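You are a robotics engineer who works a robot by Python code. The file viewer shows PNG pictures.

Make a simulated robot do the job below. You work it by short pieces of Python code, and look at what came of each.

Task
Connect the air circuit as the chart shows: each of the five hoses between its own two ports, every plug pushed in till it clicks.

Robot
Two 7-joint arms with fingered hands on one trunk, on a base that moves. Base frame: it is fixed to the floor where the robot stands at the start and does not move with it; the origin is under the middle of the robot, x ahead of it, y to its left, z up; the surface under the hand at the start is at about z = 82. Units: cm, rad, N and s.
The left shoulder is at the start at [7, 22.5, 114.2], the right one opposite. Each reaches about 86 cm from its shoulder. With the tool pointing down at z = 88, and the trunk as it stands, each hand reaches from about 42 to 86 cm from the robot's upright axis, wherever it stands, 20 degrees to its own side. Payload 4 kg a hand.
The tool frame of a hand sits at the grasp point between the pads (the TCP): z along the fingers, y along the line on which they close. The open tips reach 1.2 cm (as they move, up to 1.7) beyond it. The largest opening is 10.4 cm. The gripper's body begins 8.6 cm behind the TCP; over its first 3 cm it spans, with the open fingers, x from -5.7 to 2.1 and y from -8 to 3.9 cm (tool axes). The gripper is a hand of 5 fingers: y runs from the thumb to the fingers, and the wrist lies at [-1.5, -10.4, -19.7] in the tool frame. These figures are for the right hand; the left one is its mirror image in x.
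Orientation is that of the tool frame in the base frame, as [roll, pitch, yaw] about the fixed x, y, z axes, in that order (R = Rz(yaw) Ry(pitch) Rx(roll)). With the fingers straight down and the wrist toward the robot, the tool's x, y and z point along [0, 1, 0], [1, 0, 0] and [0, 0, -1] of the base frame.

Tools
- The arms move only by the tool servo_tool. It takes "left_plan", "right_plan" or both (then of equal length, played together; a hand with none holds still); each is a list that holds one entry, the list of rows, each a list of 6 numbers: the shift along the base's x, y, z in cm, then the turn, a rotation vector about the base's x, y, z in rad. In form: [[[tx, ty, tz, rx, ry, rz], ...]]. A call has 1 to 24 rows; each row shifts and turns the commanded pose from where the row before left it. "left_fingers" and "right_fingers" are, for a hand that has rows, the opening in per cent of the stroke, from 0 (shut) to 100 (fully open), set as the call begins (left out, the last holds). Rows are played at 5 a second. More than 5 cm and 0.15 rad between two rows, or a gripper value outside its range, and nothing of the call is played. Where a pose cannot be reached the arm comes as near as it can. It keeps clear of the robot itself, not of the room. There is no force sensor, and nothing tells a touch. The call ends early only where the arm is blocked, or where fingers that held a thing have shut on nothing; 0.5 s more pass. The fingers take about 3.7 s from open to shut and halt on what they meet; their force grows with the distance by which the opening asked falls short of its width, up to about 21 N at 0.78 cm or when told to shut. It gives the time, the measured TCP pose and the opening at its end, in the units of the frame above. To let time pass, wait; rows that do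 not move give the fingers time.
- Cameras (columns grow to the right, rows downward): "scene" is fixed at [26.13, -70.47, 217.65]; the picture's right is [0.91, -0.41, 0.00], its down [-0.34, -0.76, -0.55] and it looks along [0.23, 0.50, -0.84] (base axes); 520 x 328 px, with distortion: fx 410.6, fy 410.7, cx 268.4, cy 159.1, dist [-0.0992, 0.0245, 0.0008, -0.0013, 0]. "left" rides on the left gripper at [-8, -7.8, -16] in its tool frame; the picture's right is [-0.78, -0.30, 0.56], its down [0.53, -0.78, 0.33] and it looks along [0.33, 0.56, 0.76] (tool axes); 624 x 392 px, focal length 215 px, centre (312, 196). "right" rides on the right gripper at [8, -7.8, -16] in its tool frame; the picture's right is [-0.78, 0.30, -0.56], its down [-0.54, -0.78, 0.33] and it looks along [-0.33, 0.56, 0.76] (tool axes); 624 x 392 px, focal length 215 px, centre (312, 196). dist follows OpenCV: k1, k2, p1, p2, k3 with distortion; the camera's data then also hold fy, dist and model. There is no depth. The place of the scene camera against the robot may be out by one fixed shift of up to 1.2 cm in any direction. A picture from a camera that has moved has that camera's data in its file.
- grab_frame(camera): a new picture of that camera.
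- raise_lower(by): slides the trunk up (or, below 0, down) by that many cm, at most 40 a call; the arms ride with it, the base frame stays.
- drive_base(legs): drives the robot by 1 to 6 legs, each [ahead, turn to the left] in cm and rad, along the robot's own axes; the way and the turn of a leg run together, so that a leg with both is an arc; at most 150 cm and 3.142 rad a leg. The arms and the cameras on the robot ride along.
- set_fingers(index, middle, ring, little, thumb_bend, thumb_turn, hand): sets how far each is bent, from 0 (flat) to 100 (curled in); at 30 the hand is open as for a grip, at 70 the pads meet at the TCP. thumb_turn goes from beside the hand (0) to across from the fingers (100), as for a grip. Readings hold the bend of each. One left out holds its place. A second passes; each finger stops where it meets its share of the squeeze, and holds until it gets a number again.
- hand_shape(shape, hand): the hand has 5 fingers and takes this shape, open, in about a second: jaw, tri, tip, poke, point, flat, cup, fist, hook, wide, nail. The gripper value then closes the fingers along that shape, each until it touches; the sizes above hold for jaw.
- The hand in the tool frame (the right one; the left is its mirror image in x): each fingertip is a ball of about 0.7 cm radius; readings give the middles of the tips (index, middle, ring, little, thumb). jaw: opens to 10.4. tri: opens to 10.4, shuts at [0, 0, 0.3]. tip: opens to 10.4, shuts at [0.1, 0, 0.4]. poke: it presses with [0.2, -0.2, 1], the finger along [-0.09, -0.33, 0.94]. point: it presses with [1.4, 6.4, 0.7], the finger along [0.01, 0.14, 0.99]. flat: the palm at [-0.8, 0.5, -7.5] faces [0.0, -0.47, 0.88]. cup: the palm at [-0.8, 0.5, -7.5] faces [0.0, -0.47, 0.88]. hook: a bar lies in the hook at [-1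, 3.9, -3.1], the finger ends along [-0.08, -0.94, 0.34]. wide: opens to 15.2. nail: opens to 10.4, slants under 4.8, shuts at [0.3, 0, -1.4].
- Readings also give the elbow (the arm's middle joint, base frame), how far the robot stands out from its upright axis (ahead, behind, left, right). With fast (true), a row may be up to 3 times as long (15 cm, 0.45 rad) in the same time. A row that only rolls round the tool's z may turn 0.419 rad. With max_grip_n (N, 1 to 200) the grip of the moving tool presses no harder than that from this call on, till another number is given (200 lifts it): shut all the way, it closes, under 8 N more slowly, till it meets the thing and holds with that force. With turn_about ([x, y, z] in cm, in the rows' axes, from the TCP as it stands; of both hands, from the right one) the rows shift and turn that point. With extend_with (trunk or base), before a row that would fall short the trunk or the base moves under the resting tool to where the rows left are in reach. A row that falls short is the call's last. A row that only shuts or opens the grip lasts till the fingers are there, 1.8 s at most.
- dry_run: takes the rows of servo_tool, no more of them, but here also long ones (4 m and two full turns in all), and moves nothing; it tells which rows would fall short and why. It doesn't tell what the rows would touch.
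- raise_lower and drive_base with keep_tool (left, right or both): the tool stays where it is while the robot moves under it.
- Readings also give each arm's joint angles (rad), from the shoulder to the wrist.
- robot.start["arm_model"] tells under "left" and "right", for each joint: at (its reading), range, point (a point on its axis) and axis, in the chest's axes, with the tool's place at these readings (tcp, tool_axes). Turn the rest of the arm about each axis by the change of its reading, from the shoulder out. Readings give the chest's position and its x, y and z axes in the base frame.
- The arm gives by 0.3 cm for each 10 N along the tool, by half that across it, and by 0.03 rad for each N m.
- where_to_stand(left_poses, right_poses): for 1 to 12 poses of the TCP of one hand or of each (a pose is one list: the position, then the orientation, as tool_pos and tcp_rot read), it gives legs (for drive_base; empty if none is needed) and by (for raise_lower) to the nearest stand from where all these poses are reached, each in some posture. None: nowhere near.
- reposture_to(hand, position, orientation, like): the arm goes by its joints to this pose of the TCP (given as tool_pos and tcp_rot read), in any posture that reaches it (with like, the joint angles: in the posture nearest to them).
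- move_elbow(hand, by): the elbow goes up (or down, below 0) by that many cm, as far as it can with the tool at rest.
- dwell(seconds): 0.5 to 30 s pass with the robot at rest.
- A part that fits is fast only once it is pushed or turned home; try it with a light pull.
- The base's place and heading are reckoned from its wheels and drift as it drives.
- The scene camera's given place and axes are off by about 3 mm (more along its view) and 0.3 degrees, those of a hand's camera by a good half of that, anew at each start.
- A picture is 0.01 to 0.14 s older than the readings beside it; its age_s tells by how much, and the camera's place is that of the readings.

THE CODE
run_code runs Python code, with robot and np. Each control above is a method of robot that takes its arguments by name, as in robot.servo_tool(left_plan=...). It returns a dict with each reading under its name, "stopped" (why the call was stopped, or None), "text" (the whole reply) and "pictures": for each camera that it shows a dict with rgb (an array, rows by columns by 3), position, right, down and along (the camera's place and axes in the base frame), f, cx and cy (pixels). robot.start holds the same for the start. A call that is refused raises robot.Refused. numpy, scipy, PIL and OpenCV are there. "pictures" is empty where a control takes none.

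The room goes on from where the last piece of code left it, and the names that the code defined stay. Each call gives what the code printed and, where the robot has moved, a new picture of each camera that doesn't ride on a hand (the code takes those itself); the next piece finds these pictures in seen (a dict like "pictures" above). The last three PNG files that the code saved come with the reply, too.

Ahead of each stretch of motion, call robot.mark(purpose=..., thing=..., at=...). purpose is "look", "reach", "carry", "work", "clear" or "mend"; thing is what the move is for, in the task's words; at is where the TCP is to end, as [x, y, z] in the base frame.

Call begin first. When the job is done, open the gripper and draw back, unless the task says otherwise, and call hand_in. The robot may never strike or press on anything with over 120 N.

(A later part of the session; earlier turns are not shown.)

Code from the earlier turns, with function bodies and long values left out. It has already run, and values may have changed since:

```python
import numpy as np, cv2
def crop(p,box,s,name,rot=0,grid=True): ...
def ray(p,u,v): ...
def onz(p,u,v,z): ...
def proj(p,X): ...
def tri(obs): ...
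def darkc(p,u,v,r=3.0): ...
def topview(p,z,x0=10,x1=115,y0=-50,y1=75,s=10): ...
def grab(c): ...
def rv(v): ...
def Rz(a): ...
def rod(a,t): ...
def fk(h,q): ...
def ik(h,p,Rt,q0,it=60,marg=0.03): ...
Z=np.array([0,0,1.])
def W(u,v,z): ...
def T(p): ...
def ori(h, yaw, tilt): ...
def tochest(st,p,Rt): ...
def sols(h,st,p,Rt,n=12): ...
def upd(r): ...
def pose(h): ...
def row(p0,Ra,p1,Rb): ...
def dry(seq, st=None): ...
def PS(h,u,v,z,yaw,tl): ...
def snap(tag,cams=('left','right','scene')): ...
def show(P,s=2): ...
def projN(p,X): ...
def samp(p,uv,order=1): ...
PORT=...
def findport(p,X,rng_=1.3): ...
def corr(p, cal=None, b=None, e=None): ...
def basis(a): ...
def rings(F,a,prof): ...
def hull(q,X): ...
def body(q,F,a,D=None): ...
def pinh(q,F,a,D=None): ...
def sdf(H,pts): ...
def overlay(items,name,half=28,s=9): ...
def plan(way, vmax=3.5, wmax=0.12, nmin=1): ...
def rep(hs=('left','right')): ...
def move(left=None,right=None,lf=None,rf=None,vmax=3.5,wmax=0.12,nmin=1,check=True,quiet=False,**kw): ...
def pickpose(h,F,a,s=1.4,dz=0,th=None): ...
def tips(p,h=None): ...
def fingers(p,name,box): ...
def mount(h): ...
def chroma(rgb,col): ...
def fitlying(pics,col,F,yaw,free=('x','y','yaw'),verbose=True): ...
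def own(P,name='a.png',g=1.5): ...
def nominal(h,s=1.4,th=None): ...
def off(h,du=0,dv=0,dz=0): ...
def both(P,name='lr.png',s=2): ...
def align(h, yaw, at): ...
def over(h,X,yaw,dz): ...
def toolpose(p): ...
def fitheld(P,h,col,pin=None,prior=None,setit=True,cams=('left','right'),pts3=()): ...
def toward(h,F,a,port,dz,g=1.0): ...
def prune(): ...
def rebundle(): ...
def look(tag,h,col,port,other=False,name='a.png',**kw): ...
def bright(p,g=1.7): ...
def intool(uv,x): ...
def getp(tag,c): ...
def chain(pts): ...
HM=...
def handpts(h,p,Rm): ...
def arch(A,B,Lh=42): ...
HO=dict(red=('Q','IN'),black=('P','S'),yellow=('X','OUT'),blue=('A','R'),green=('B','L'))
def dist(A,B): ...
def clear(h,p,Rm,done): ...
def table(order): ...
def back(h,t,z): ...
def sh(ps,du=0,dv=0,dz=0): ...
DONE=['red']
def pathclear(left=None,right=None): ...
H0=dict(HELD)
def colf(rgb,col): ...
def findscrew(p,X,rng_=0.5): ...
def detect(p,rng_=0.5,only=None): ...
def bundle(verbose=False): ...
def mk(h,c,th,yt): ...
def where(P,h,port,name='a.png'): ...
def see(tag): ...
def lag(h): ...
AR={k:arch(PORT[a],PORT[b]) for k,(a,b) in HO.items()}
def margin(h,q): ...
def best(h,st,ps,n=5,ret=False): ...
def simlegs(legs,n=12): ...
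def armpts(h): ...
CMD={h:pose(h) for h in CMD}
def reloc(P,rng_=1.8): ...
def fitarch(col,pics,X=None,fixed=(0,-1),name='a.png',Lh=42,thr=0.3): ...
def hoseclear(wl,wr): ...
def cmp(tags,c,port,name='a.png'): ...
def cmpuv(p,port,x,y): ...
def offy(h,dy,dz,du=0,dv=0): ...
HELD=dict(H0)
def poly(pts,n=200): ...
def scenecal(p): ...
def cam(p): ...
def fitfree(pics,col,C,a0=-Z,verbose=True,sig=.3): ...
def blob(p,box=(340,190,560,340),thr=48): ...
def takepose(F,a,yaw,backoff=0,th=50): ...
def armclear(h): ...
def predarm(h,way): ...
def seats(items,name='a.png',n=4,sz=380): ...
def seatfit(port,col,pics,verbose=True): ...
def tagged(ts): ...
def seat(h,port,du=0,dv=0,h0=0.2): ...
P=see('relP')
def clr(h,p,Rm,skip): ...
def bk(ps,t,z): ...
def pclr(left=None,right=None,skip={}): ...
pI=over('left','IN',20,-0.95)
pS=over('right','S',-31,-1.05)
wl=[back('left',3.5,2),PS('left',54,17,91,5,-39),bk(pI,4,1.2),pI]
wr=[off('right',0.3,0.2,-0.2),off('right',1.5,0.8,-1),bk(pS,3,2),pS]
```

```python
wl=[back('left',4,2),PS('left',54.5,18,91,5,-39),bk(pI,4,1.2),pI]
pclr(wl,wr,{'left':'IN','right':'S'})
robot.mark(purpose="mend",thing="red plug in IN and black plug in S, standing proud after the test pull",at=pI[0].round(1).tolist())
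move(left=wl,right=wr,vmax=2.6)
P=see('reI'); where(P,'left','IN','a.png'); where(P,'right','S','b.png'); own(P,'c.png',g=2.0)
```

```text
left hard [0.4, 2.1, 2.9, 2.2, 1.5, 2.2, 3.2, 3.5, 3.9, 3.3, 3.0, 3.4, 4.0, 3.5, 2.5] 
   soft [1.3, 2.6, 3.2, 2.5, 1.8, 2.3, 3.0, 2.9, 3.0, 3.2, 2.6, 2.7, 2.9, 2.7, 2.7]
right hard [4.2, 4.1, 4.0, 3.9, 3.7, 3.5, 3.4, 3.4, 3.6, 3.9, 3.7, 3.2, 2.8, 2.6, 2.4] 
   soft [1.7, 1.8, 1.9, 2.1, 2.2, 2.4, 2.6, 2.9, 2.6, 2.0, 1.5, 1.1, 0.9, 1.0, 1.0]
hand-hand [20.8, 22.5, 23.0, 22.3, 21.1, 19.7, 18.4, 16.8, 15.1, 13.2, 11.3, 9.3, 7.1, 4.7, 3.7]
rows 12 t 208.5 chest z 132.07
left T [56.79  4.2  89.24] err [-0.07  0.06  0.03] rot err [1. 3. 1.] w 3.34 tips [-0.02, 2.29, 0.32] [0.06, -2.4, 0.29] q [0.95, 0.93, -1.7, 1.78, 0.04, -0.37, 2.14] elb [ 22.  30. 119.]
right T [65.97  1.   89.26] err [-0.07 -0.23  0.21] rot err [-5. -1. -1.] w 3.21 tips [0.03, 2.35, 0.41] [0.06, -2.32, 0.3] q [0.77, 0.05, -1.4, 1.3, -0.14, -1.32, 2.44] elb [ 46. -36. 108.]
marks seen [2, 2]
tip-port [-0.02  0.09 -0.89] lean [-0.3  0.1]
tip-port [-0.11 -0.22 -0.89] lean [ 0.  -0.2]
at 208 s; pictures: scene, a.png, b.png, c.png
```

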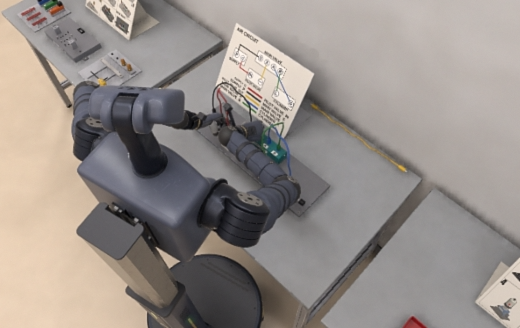

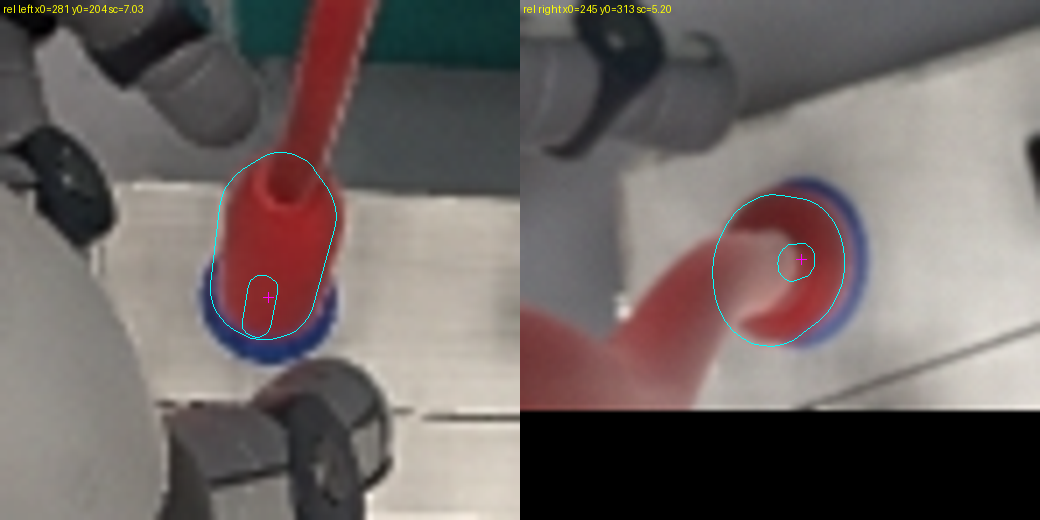

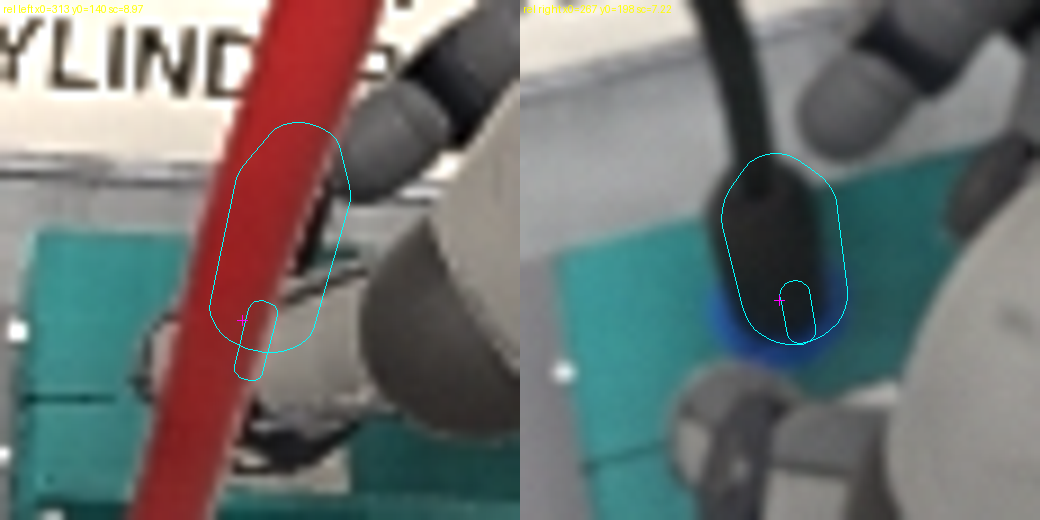

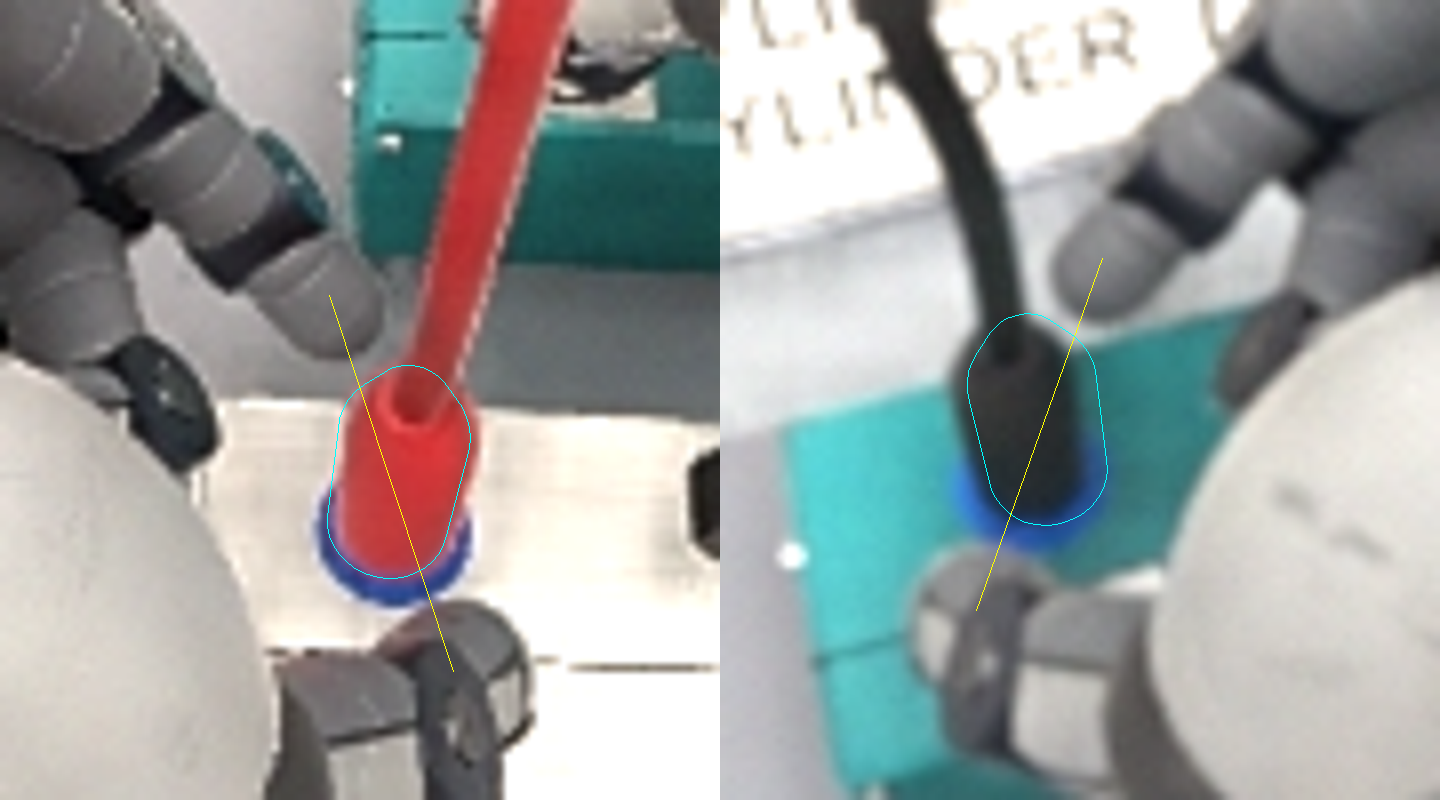

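```python
both(P); crop(P['scene'],(170,90,320,220),6,'a.png')
print(robot.dry_run(right_plan=[[[0,0,0,0,0,0]]],left_plan=[[[0,0,0,0,0,0]]])['text'])
print(armclear('right'),armclear('left'))
print(T(P['right']['position']),T(P['left']['position']))
```

```text
every row is in reach
left fingertips at the last pose, as now bent (base frame): [[53.5, 25.3, 88.9], [48.9, 26.5, 92.3], [47.6, 27.6, 91.9], [46.5, 28.5, 91.7], [49.9, 22.3, 89.0]]
right fingertips at the last pose, as now bent (base frame): [[63.7, 24.1, 88.9], [60.3, 20.7, 92.4], [59.7, 19.0, 92.0], [59.4, 17.8, 91.7], [59.1, 24.9, 89.0]]
2.732166699150288 12.582126050443922
[ 57.31    1.841 106.75 ] [ 48.171   5.209 106.72 ]
at 208 s; pictures: scene, lr.png, a.png
```

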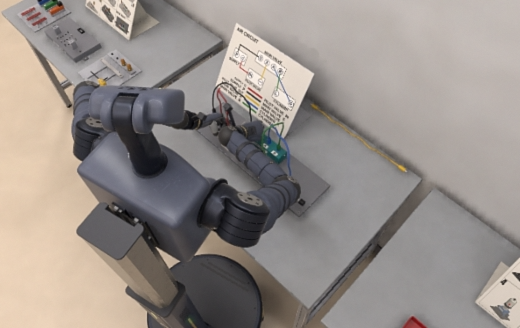

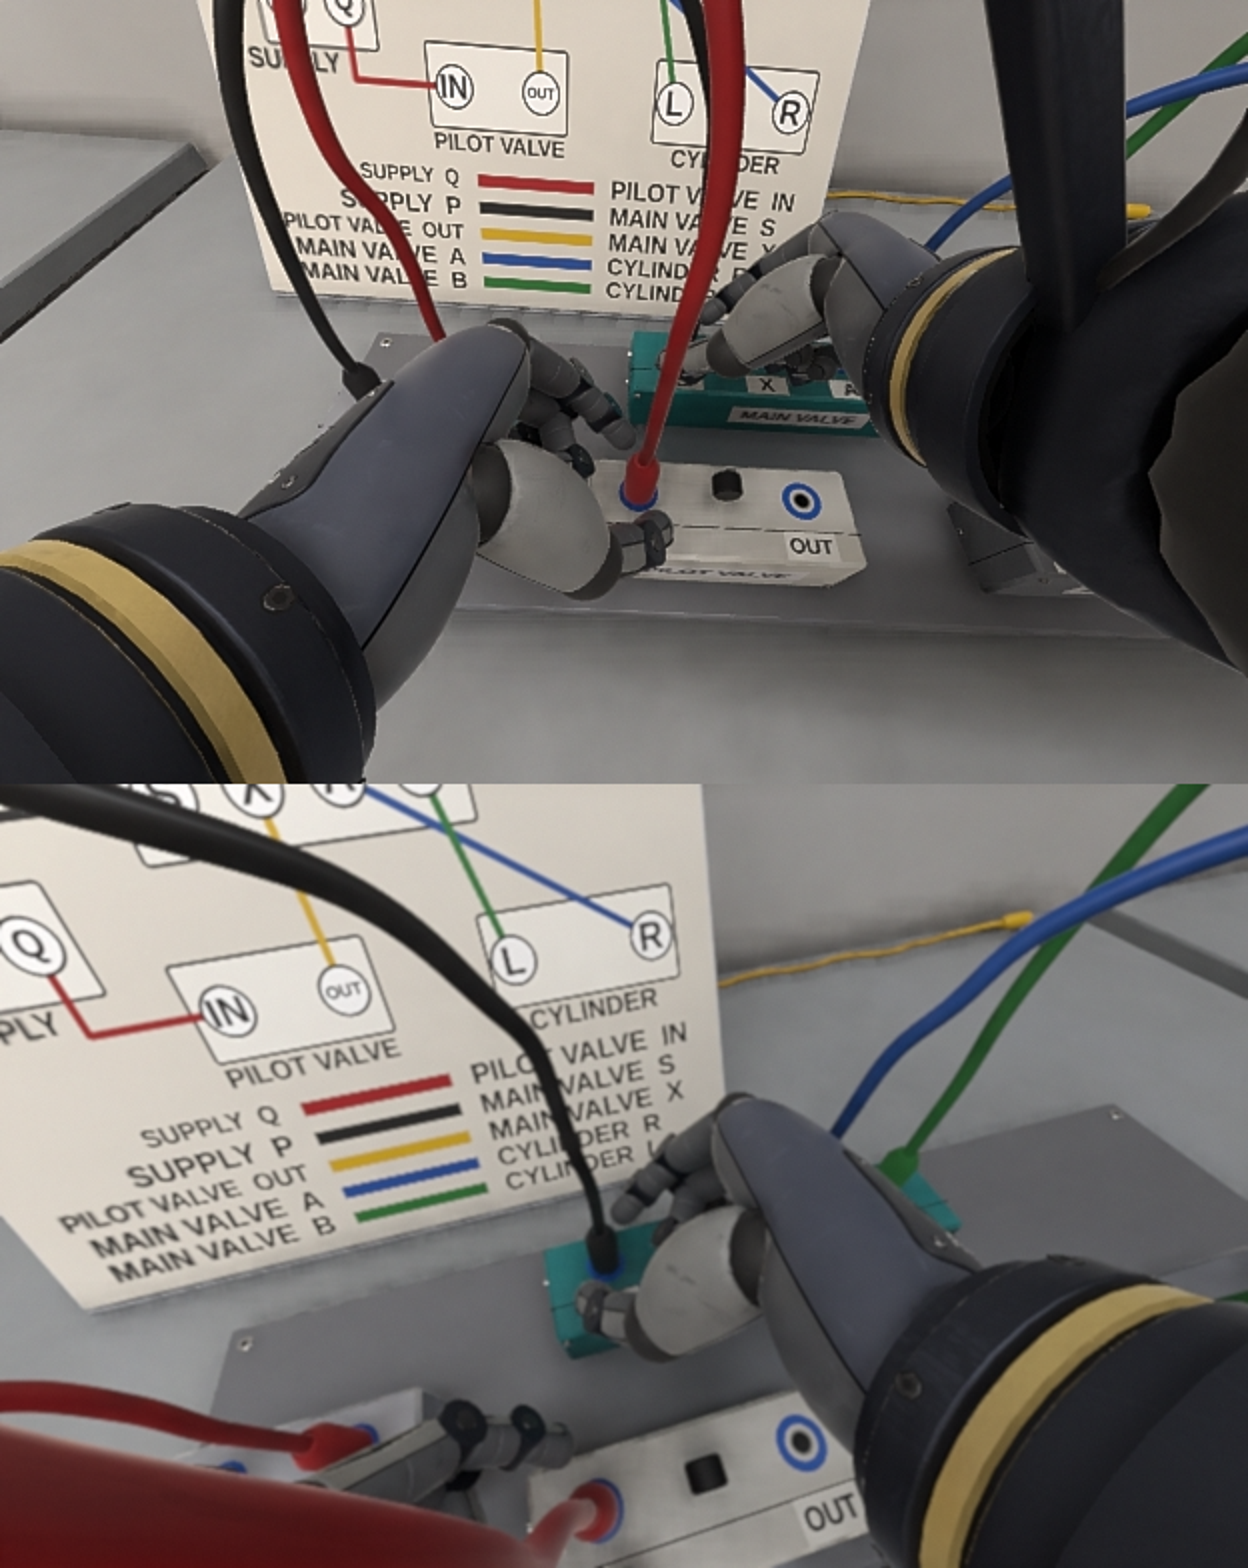

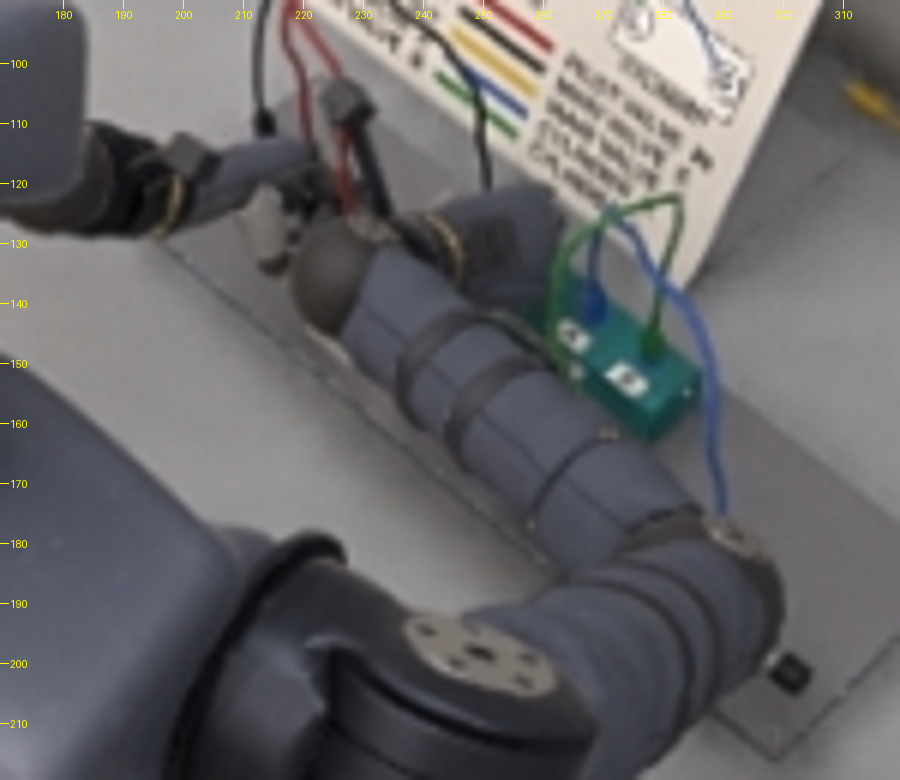

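```python
move(left=off('left',0.02,-0.09,0),right=off('right',0.08,0.16,-0.05),lf=0,rf=0,nmin=4)
P=see('reI2'); where(P,'left','IN','a.png'); where(P,'right','S','b.png'); own(P,'c.png',g=2.0)
```

```text
rows 4 t 211.2 chest z 132.07
left T [56.73  4.21 89.13] err [-0.15  0.16 -0.08] rot err [ 1.  3. -2.] w 1.01 tips [-0.2, 1.08, 0.43] [0.04, -1.18, 0.23] q [0.94, 0.93, -1.69, 1.78, 0.03, -0.37, 2.14] elb [ 22.  30. 119.]
right T [65.93  1.22 89.06] err [-0.2  -0.18  0.06] rot err [-5. -1. -1.] w 0.85 tips [0.1, 1.15, 0.42] [-0.02, -1.15, 0.25] q [0.77, 0.04, -1.4, 1.29, -0.14, -1.32, 2.44] elb [ 46. -35. 109.]
marks seen [2, 2]
tip-port [-0.08  0.07 -0.91] lean [-0.2  0. ]
tip-port [-0.04 -0.14 -0.96] lean [ 0.  -0.3]
at 211 s; pictures: scene, a.png, b.png, c.png
```

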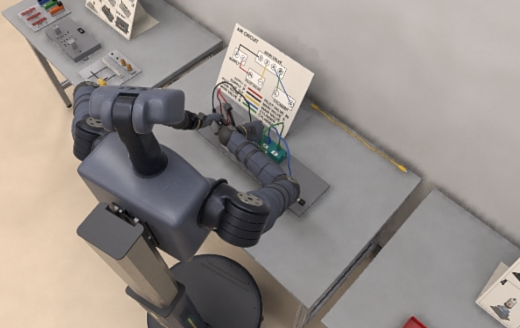

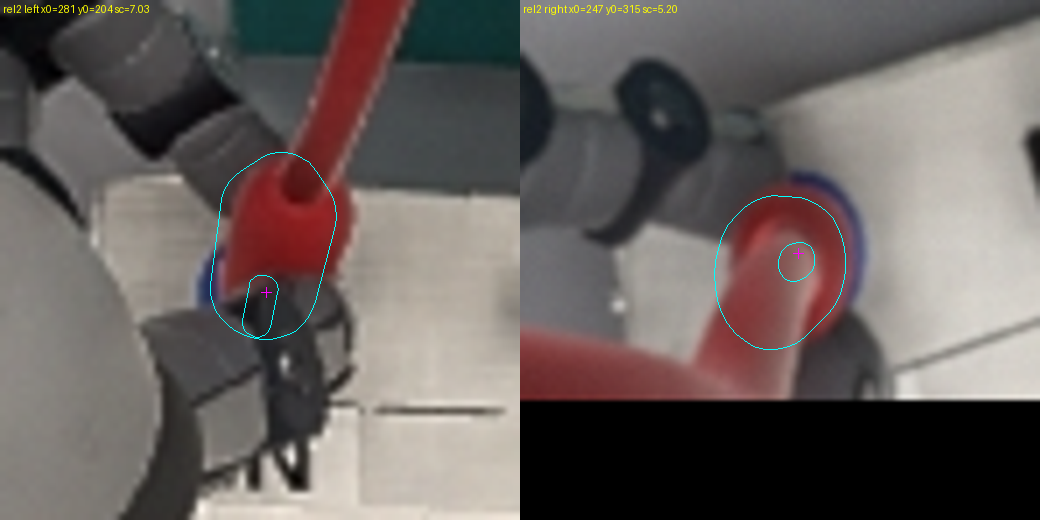

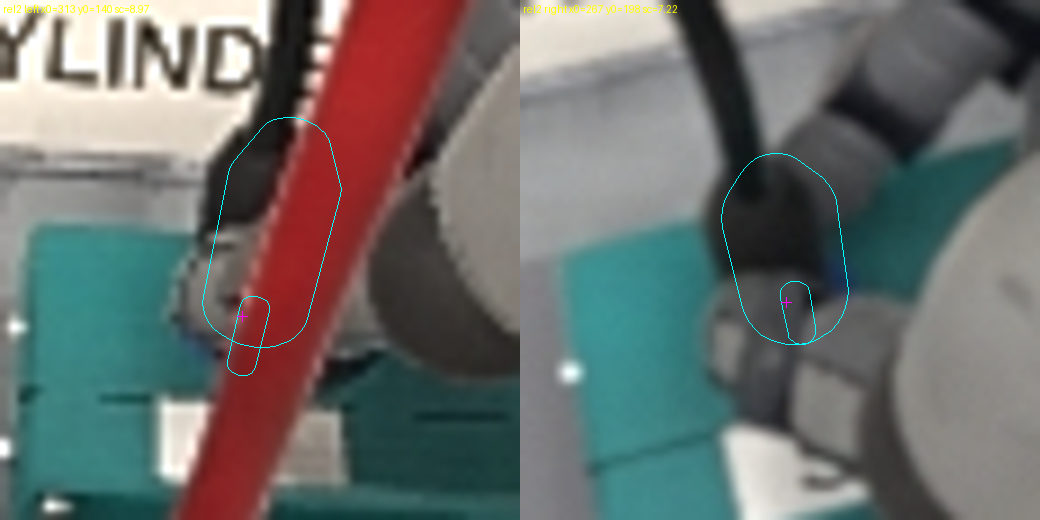

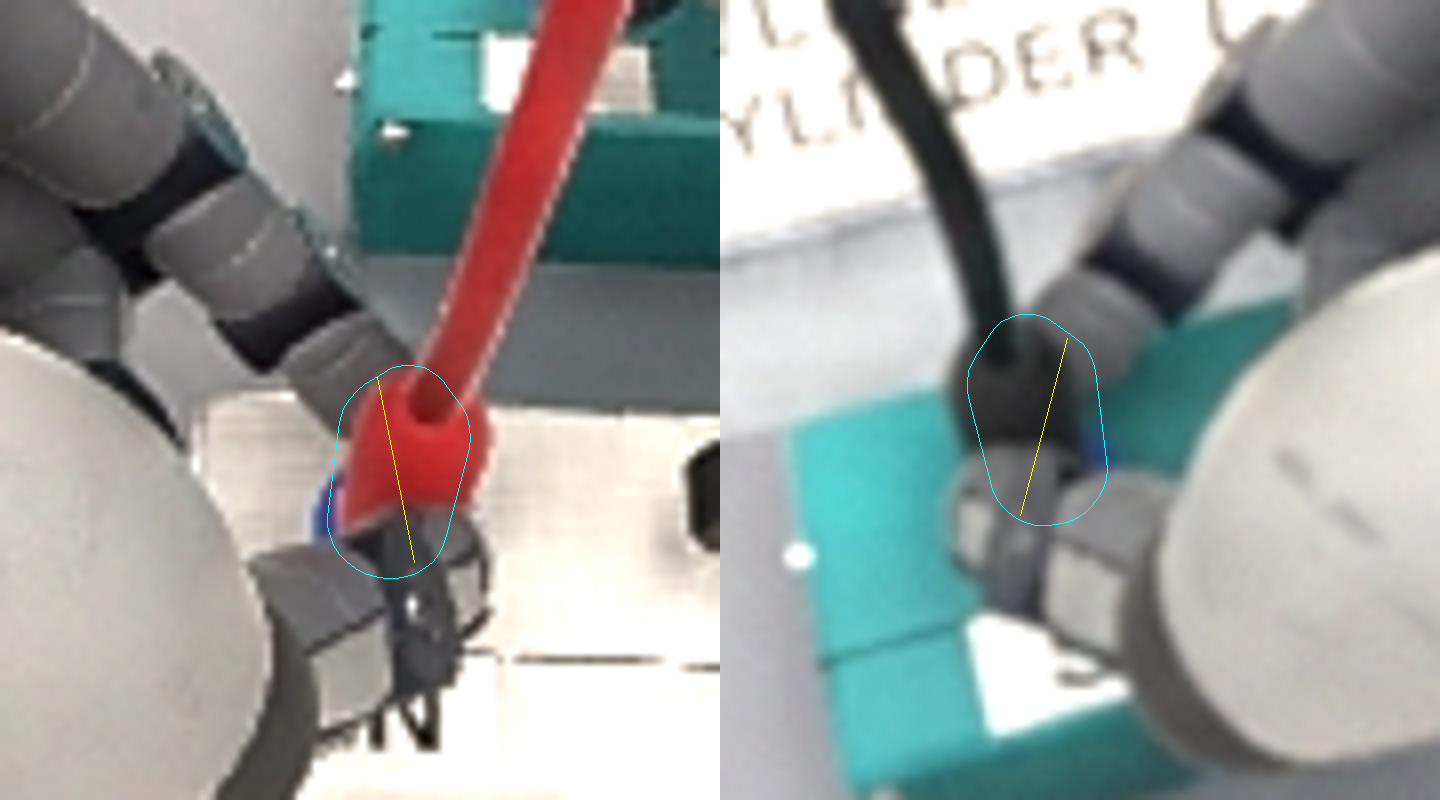

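```python
robot.mark(purpose="mend",thing="press red plug in IN and black plug in S home",at=off('left',0,0,-1.2)[0].round(1).tolist())
move(left=[off('left',-.22,.17,-0.25),offy('left',-.15,-1.25,-.22,.17)],right=[off('right',-.08,0,-0.2),offy('right',-.2,-1.1,-.08,0)],vmax=.35)
P=see('reI3'); where(P,'left','IN','a.png'); where(P,'right','S','b.png'); cmp(['reI','reI2','reI3'],None,'IN','a.png'); cmp(['reI','reI2','reI3'],None,'S','b.png'); print(lag('left'),lag('right'))
```

```text
rows 5 t 212.5 chest z 131.85
left T [56.6   4.29 88.71] err [0.08 0.12 0.75] rot err [-1. -9. -2.] w 0.95 tips [-0.17, 1.03, 0.38] [-0.09, -1.18, 0.22] q [0.91, 0.93, -1.66, 1.76, -0.0, -0.35, 2.15] elb [ 21.  30. 119.]
right T [65.9   1.12 88.81] err [ 0.02 -0.38  0.91] rot err [ 6. -8. -6.] w 0.89 tips [0.1, 1.15, 0.42] [0.11, -1.04, 0.31] q [0.77, 0.04, -1.42, 1.27, -0.14, -1.31, 2.48] elb [ 46. -35. 109.]
marks seen [2, 1]
tip-port [-0.16  0.15 -1.41] lean [ 0.4 -0. ]
tip-port [-0.07 -0.07 -1.32] lean [0.5 0.3]
0.7450875404362876 0.9113460526103836
at 213 s; pictures: scene, a.png, b.png
```

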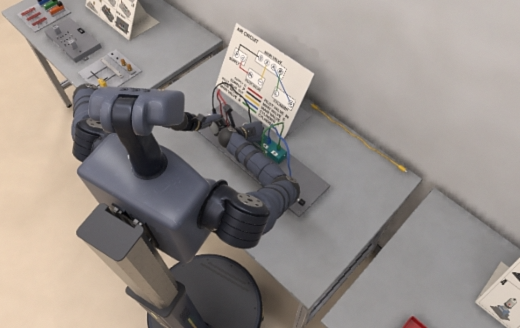

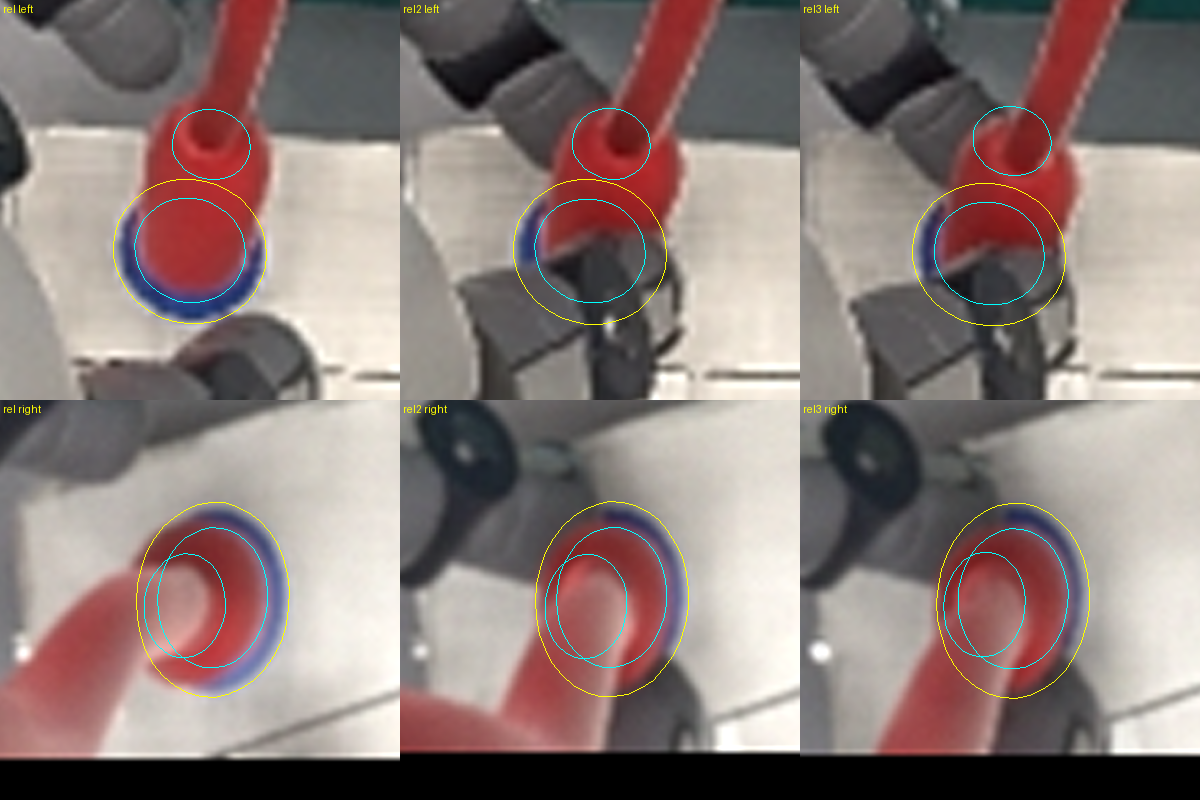

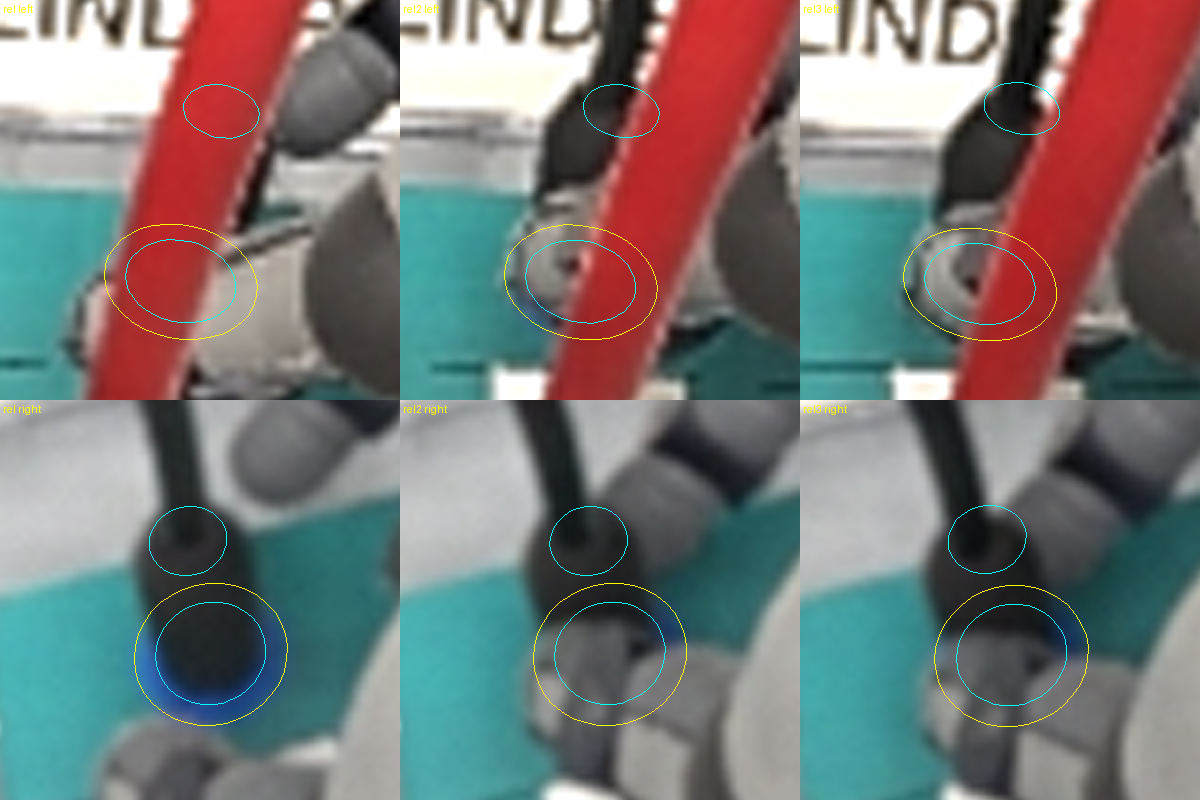

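```python
robot.mark(purpose="clear",thing="red plug in IN and black plug in S",at=off('left',0,0,.6)[0].round(1).tolist())
move(left=offy('left',0.1,0.55),right=offy('right',0.15,0.6),lf=30,rf=30,vmax=.3,nmin=3)
P=see('reI4'); cmp(['reI','reI3','reI4'],None,'IN','a.png'); cmp(['reI','reI3','reI4'],None,'S','b.png')
```

```text
rows 4 t 213.9 chest z 131.92
left T [56.58  4.29 88.37] err [-0.03  0.09 -0.14] rot err [ 0.  4. -1.] w 2.99 tips [-0.11, 2.44, 0.48] [0.0, -2.23, 0.28] q [0.92, 0.93, -1.68, 1.77, 0.01, -0.36, 2.15] elb [ 21.  30. 119.]
right T [65.97  1.31 88.68] err [-0.03 -0.12  0.18] rot err [ 4.  2. -1.] w 3.4 tips [0.01, 2.42, 0.35] [0.0, -2.33, 0.23] q [0.77, 0.04, -1.41, 1.28, -0.13, -1.31, 2.47] elb [ 46. -35. 109.]
marks seen [2, 2]
at 214 s; pictures: scene, a.png, b.png
```

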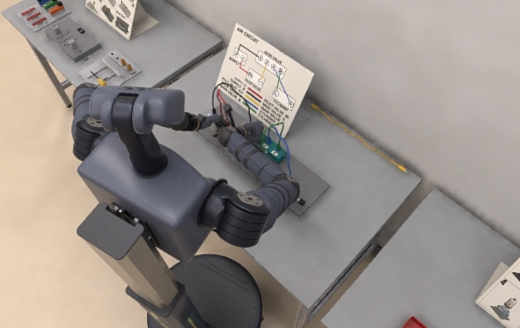

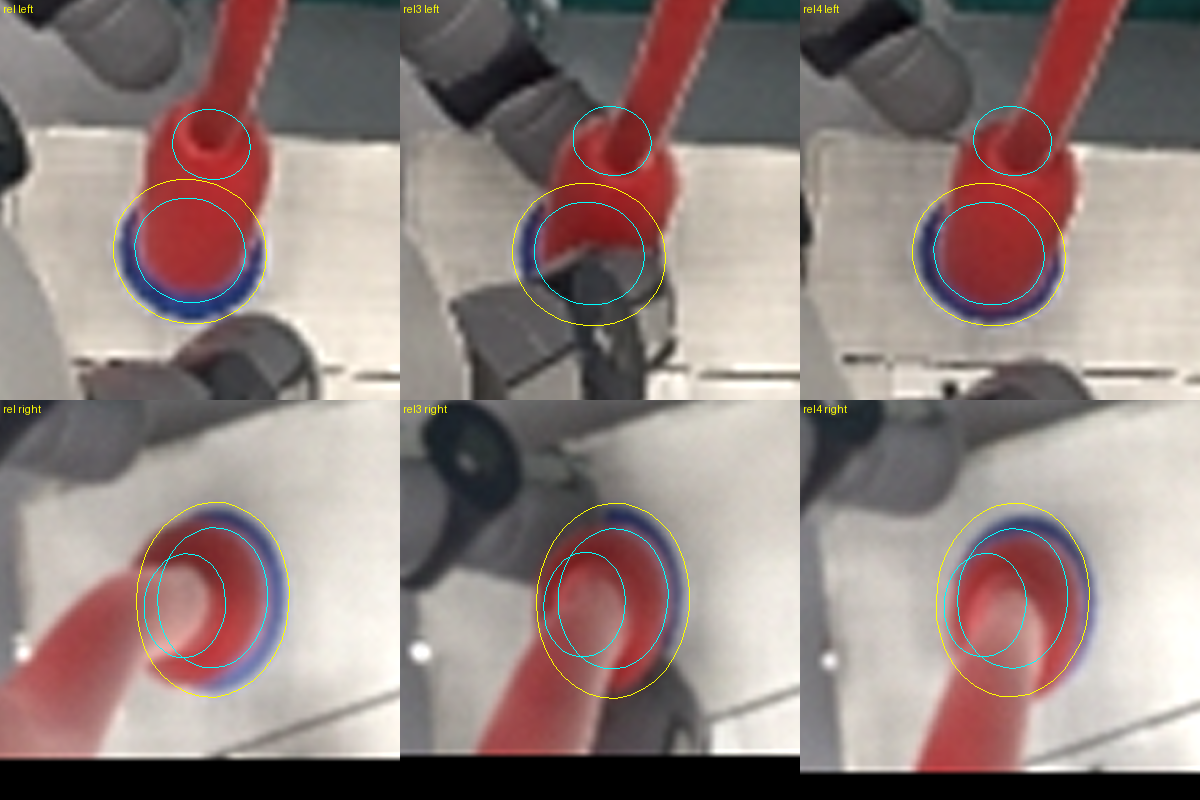

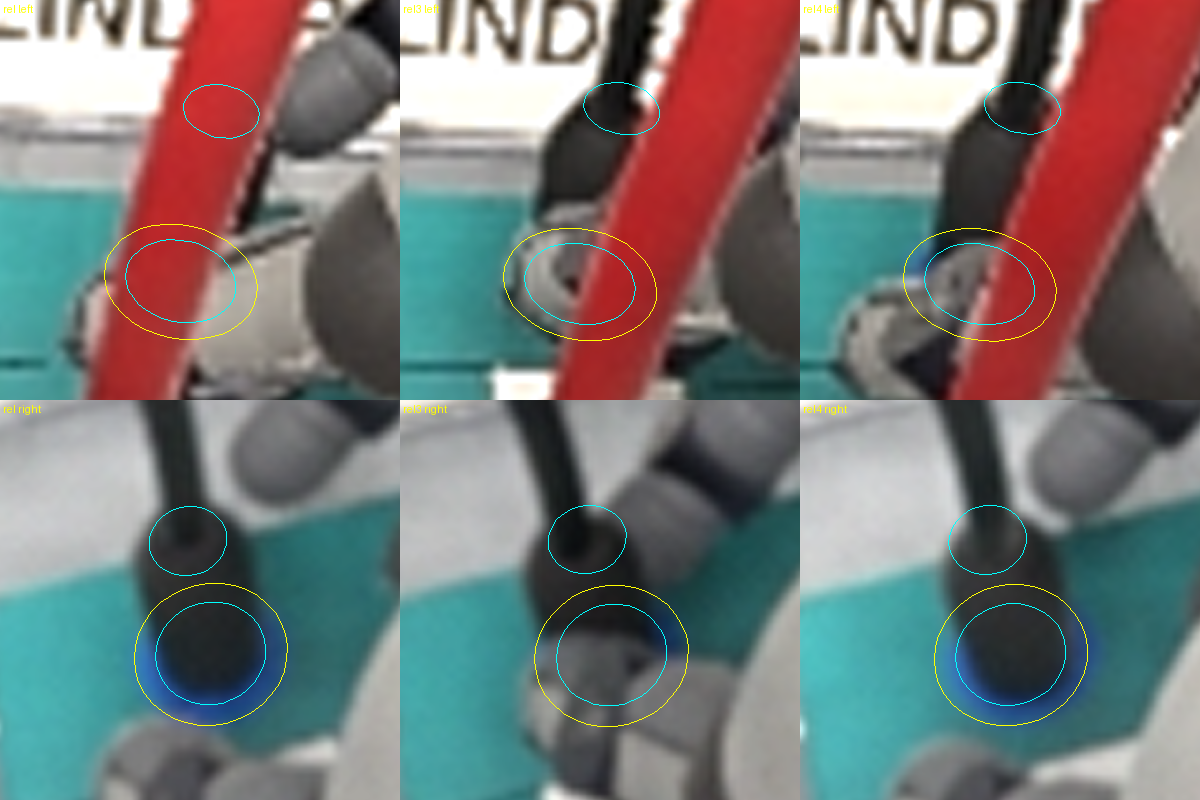

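```python
DONE=['red','blue','green','black']
pB=over('right','B',57,-1.0); pLL=over('left','L',50,-1.1)
wr=[back('right',3.5,2.5),PS('right',57,-4.5,95,-24,-40),PS('right',50,-13,100,-5,-40),PS('right',51,-28.5,103,30,-40),PS('right',60,-32.5,103,48,-40),PS('right',68,-26,100,57,-39),bk(pB,4,2.5)]
wl=[back('left',3.5,2.5),PS('left',52,7,91.5,25,-39),PS('left',50,4,91.5,32,-39),PS('left',50,0,91.5,40,-39),PS('left',51,-5,91.5,46,-39),PS('left',52,-9,91.5,50,-39),bk(pLL,5,2)]
pclr(wl,wr,{'left':'IN','right':'S'}); print(dry({'left':wl,'right':wr})); predarm('right',wr); predarm('left',wl); print(T(wl[-1][0]),T(wr[-1][0]))
```

```text
left hard [3.7, 4.1, 4.4, 5.0, 5.8, 6.5, 7.1, 7.3, 7.1, 6.8, 6.6, 6.4, 6.2, 6.0, 5.8, 5.6, 5.4, 5.2, 4.9, 4.7, 4.5, 4.3, 4.1, 4.0, 4.2, 4.5, 4.9, 5.3, 5.6, 6.0, 6.4, 6.9, 6.7, 6.2, 5.7, 5.2, 4.7, 4.3, 4.1] 
   soft [2.7, 2.8, 3.3, 4.0, 4.1, 4.2, 4.3, 4.3, 4.3, 4.3, 4.4, 4.4, 4.4, 4.4, 4.4, 4.4, 4.4, 4.4, 4.3, 4.4, 4.4, 4.5, 4.6, 4.9, 5.3, 5.8, 6.1, 6.5, 7.0, 7.4, 7.8, 7.4, 6.8, 6.3, 5.8, 5.3, 4.8, 4.4, 4.3]
right hard [2.4, 2.7, 3.3, 4.0, 3.8, 4.4, 5.6, 7.1, 8.0, 8.7, 9.6, 10.3, 10.5, 10.8, 11.3, 11.9, 12.8, 13.3, 13.2, 12.9, 12.7, 12.3, 11.9, 11.8, 12.0, 12.5, 12.8, 12.9, 12.7, 12.5, 12.4, 12.3, 11.6, 10.0, 8.5, 6.8, 5.3, 3.9, 3.4] 
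   soft [1.0, 1.0, 1.4, 2.0, 2.3, 1.5, 0.8, 0.4, 0.2, 0.6, 1.5, 1.9, 2.2, 2.9, 3.9, 5.1, 6.4, 6.4, 6.3, 6.3, 6.0, 5.2, 4.2, 3.4, 3.6, 4.3, 4.9, 5.2, 5.7, 5.9, 6.2, 6.7, 7.3, 6.5, 5.6, 4.8, 4.2, 3.7, 3.4]
hand-hand [4.8, 7.0, 8.7, 9.3, 9.2, 9.2, 9.4, 10.3, 11.1, 12.1, 13.1, 14.3, 15.5, 16.9, 18.6, 19.9, 21.5, 23.0, 24.4, 25.2, 25.7, 25.8, 26.2, 26.7, 27.2, 27.5, 27.5, 26.8, 25.8, 24.7, 23.5, 22.3, 20.9, 19.6, 18.3, 17.1, 15.7, 14.4, 13.8]
every row is in reach
left fingertips at the last pose, as now bent (base frame): [[55.6, 8.6, 91.0], [50.7, 7.2, 94.5], [48.9, 7.7, 94.2], [47.8, 7.9, 93.9], [53.9, 4.2, 91.0]]
right fingertips at the last pose, as now bent (base frame): [[71.6, 12.2, 91.3], [74.9, 8.6, 95.0], [76.6, 7.9, 94.6], [77.9, 7.5, 94.3], [70.6, 7.6, 91.3]]
right arm clearance [ 3.4  4.   4.8  6.   7.6  9.2 10.7 12.  13.4 14.9 16.2 17.5 18.7 19.6 20.1 20.7 21.4 22.2 22.9 23.3 23.4 23.1 23.  23.3 23.8 24.4 24.7 24.3 23.5
 22.5 21.6 20.6 19.5 18.5 17.3 16.1 14.7 13.2 12.4] elbow [ 54. -49. 120.] q [ 1.15  0.52 -1.65  0.94  2.49 -0.83 -0.67]
left arm clearance [14.  15.  16.3 18.4 19.2 19.6 19.8 19.6 19.6 19.7 19.9 20.2 18.9 17.8 16.9 16.4] elbow [ 26.  17. 106.] q [ 0.6   0.41 -1.53  1.98 -0.28 -1.49  2.41]
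[ 53.248 -13.216  91.059] [ 70.142 -15.906  91.589]
at 214 s; pictures: scene
```

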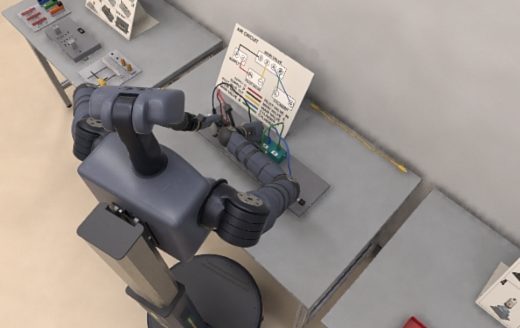

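```python
wr=[back('right',3.2,2.5),PS('right',57.5,-2.8,95,-26,-40),PS('right',49.5,-10,99,-10,-40),PS('right',50.5,-27.5,103,28,-40),PS('right',60,-32,103,48,-40),PS('right',68,-26,100,57,-39),bk(pB,4,2.5)]
pclr(wl,wr,{'left':'IN','right':'S'})
robot.mark(purpose="mend",thing="green plug in B, standing proud after the test pull",at=pB[0].round(1).tolist())
move(left=wl,right=wr,vmax=4.0,wmax=.13)
P=see('reB'); both(P)
seats([(P[c],k) for c in ('left','right') for k in ('A','B','L','R','S')],'b.png',n=5,sz=320)
```

```text
left hard [3.7, 4.1, 4.4, 5.0, 5.9, 6.7, 7.3, 7.2, 7.0, 6.7, 6.5, 6.3, 6.1, 5.9, 5.8, 5.6, 5.4, 5.2, 5.0, 4.8, 4.6, 4.4, 4.2, 4.1, 4.0, 4.2, 4.5, 4.9, 5.3, 5.6, 6.0, 6.5, 6.9, 6.7, 6.2, 5.6, 5.2, 4.7, 4.3, 4.1] 
   soft [2.7, 2.8, 3.3, 4.0, 4.1, 4.2, 4.3, 4.3, 4.3, 4.3, 4.3, 4.4, 4.4, 4.4, 4.4, 4.4, 4.4, 4.4, 4.4, 4.4, 4.4, 4.4, 4.5, 4.6, 4.9, 5.3, 5.7, 6.1, 6.5, 7.0, 7.4, 7.8, 7.4, 6.8, 6.2, 5.7, 5.2, 4.8, 4.4, 4.3]
right hard [2.4, 2.8, 3.3, 4.1, 3.8, 4.2, 5.2, 6.6, 7.9, 9.3, 10.3, 10.8, 11.2, 11.2, 11.3, 11.7, 12.3, 13.2, 13.5, 13.5, 13.1, 12.8, 12.3, 11.9, 11.8, 11.9, 12.3, 12.7, 12.8, 12.6, 12.4, 12.4, 12.3, 11.5, 10.0, 8.4, 6.8, 5.3, 3.9, 3.4] 
   soft [1.0, 1.0, 1.3, 2.2, 3.3, 2.7, 2.2, 1.7, 1.7, 2.0, 2.7, 3.4, 3.6, 3.5, 3.9, 4.8, 5.8, 7.0, 6.8, 6.6, 6.3, 5.9, 4.9, 3.9, 3.0, 3.1, 3.8, 4.5, 4.9, 5.7, 5.8, 6.3, 6.7, 7.4, 6.5, 5.6, 4.8, 4.2, 3.7, 3.4]
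hand-hand [4.7, 6.9, 8.4, 8.9, 8.5, 8.0, 7.9, 8.4, 9.0, 9.9, 10.6, 11.6, 12.9, 14.4, 16.3, 18.0, 19.5, 21.0, 22.4, 23.6, 24.3, 24.7, 25.0, 25.5, 26.1, 26.7, 27.1, 27.2, 26.6, 25.6, 24.5, 23.4, 22.2, 20.8, 19.5, 18.3, 17.1, 15.7, 14.4, 13.8]
rows 21 t 219.0 chest z 132.1
left T [ 53.12 -13.18  91.07] err [-0.13  0.04  0.01] rot err [2. 2. 2.] w 2.9 tips [0.02, 2.33, 0.41] [0.0, -2.23, 0.28] q [0.6, 0.41, -1.54, 1.98, -0.28, -1.49, 2.42] elb [ 26.  17. 107.]
right T [ 70.14 -16.04  91.65] err [-0.   -0.13  0.06] rot err [ 0.  3. -5.] w 3.48 tips [0.13, 2.37, 0.38] [-0.04, -2.37, 0.31] q [1.12, 0.53, -1.6, 0.94, 2.44, -0.84, -0.64] elb [ 54. -49. 119.]
marks seen [3, 1]
at 219 s; pictures: scene, lr.png, b.png
```

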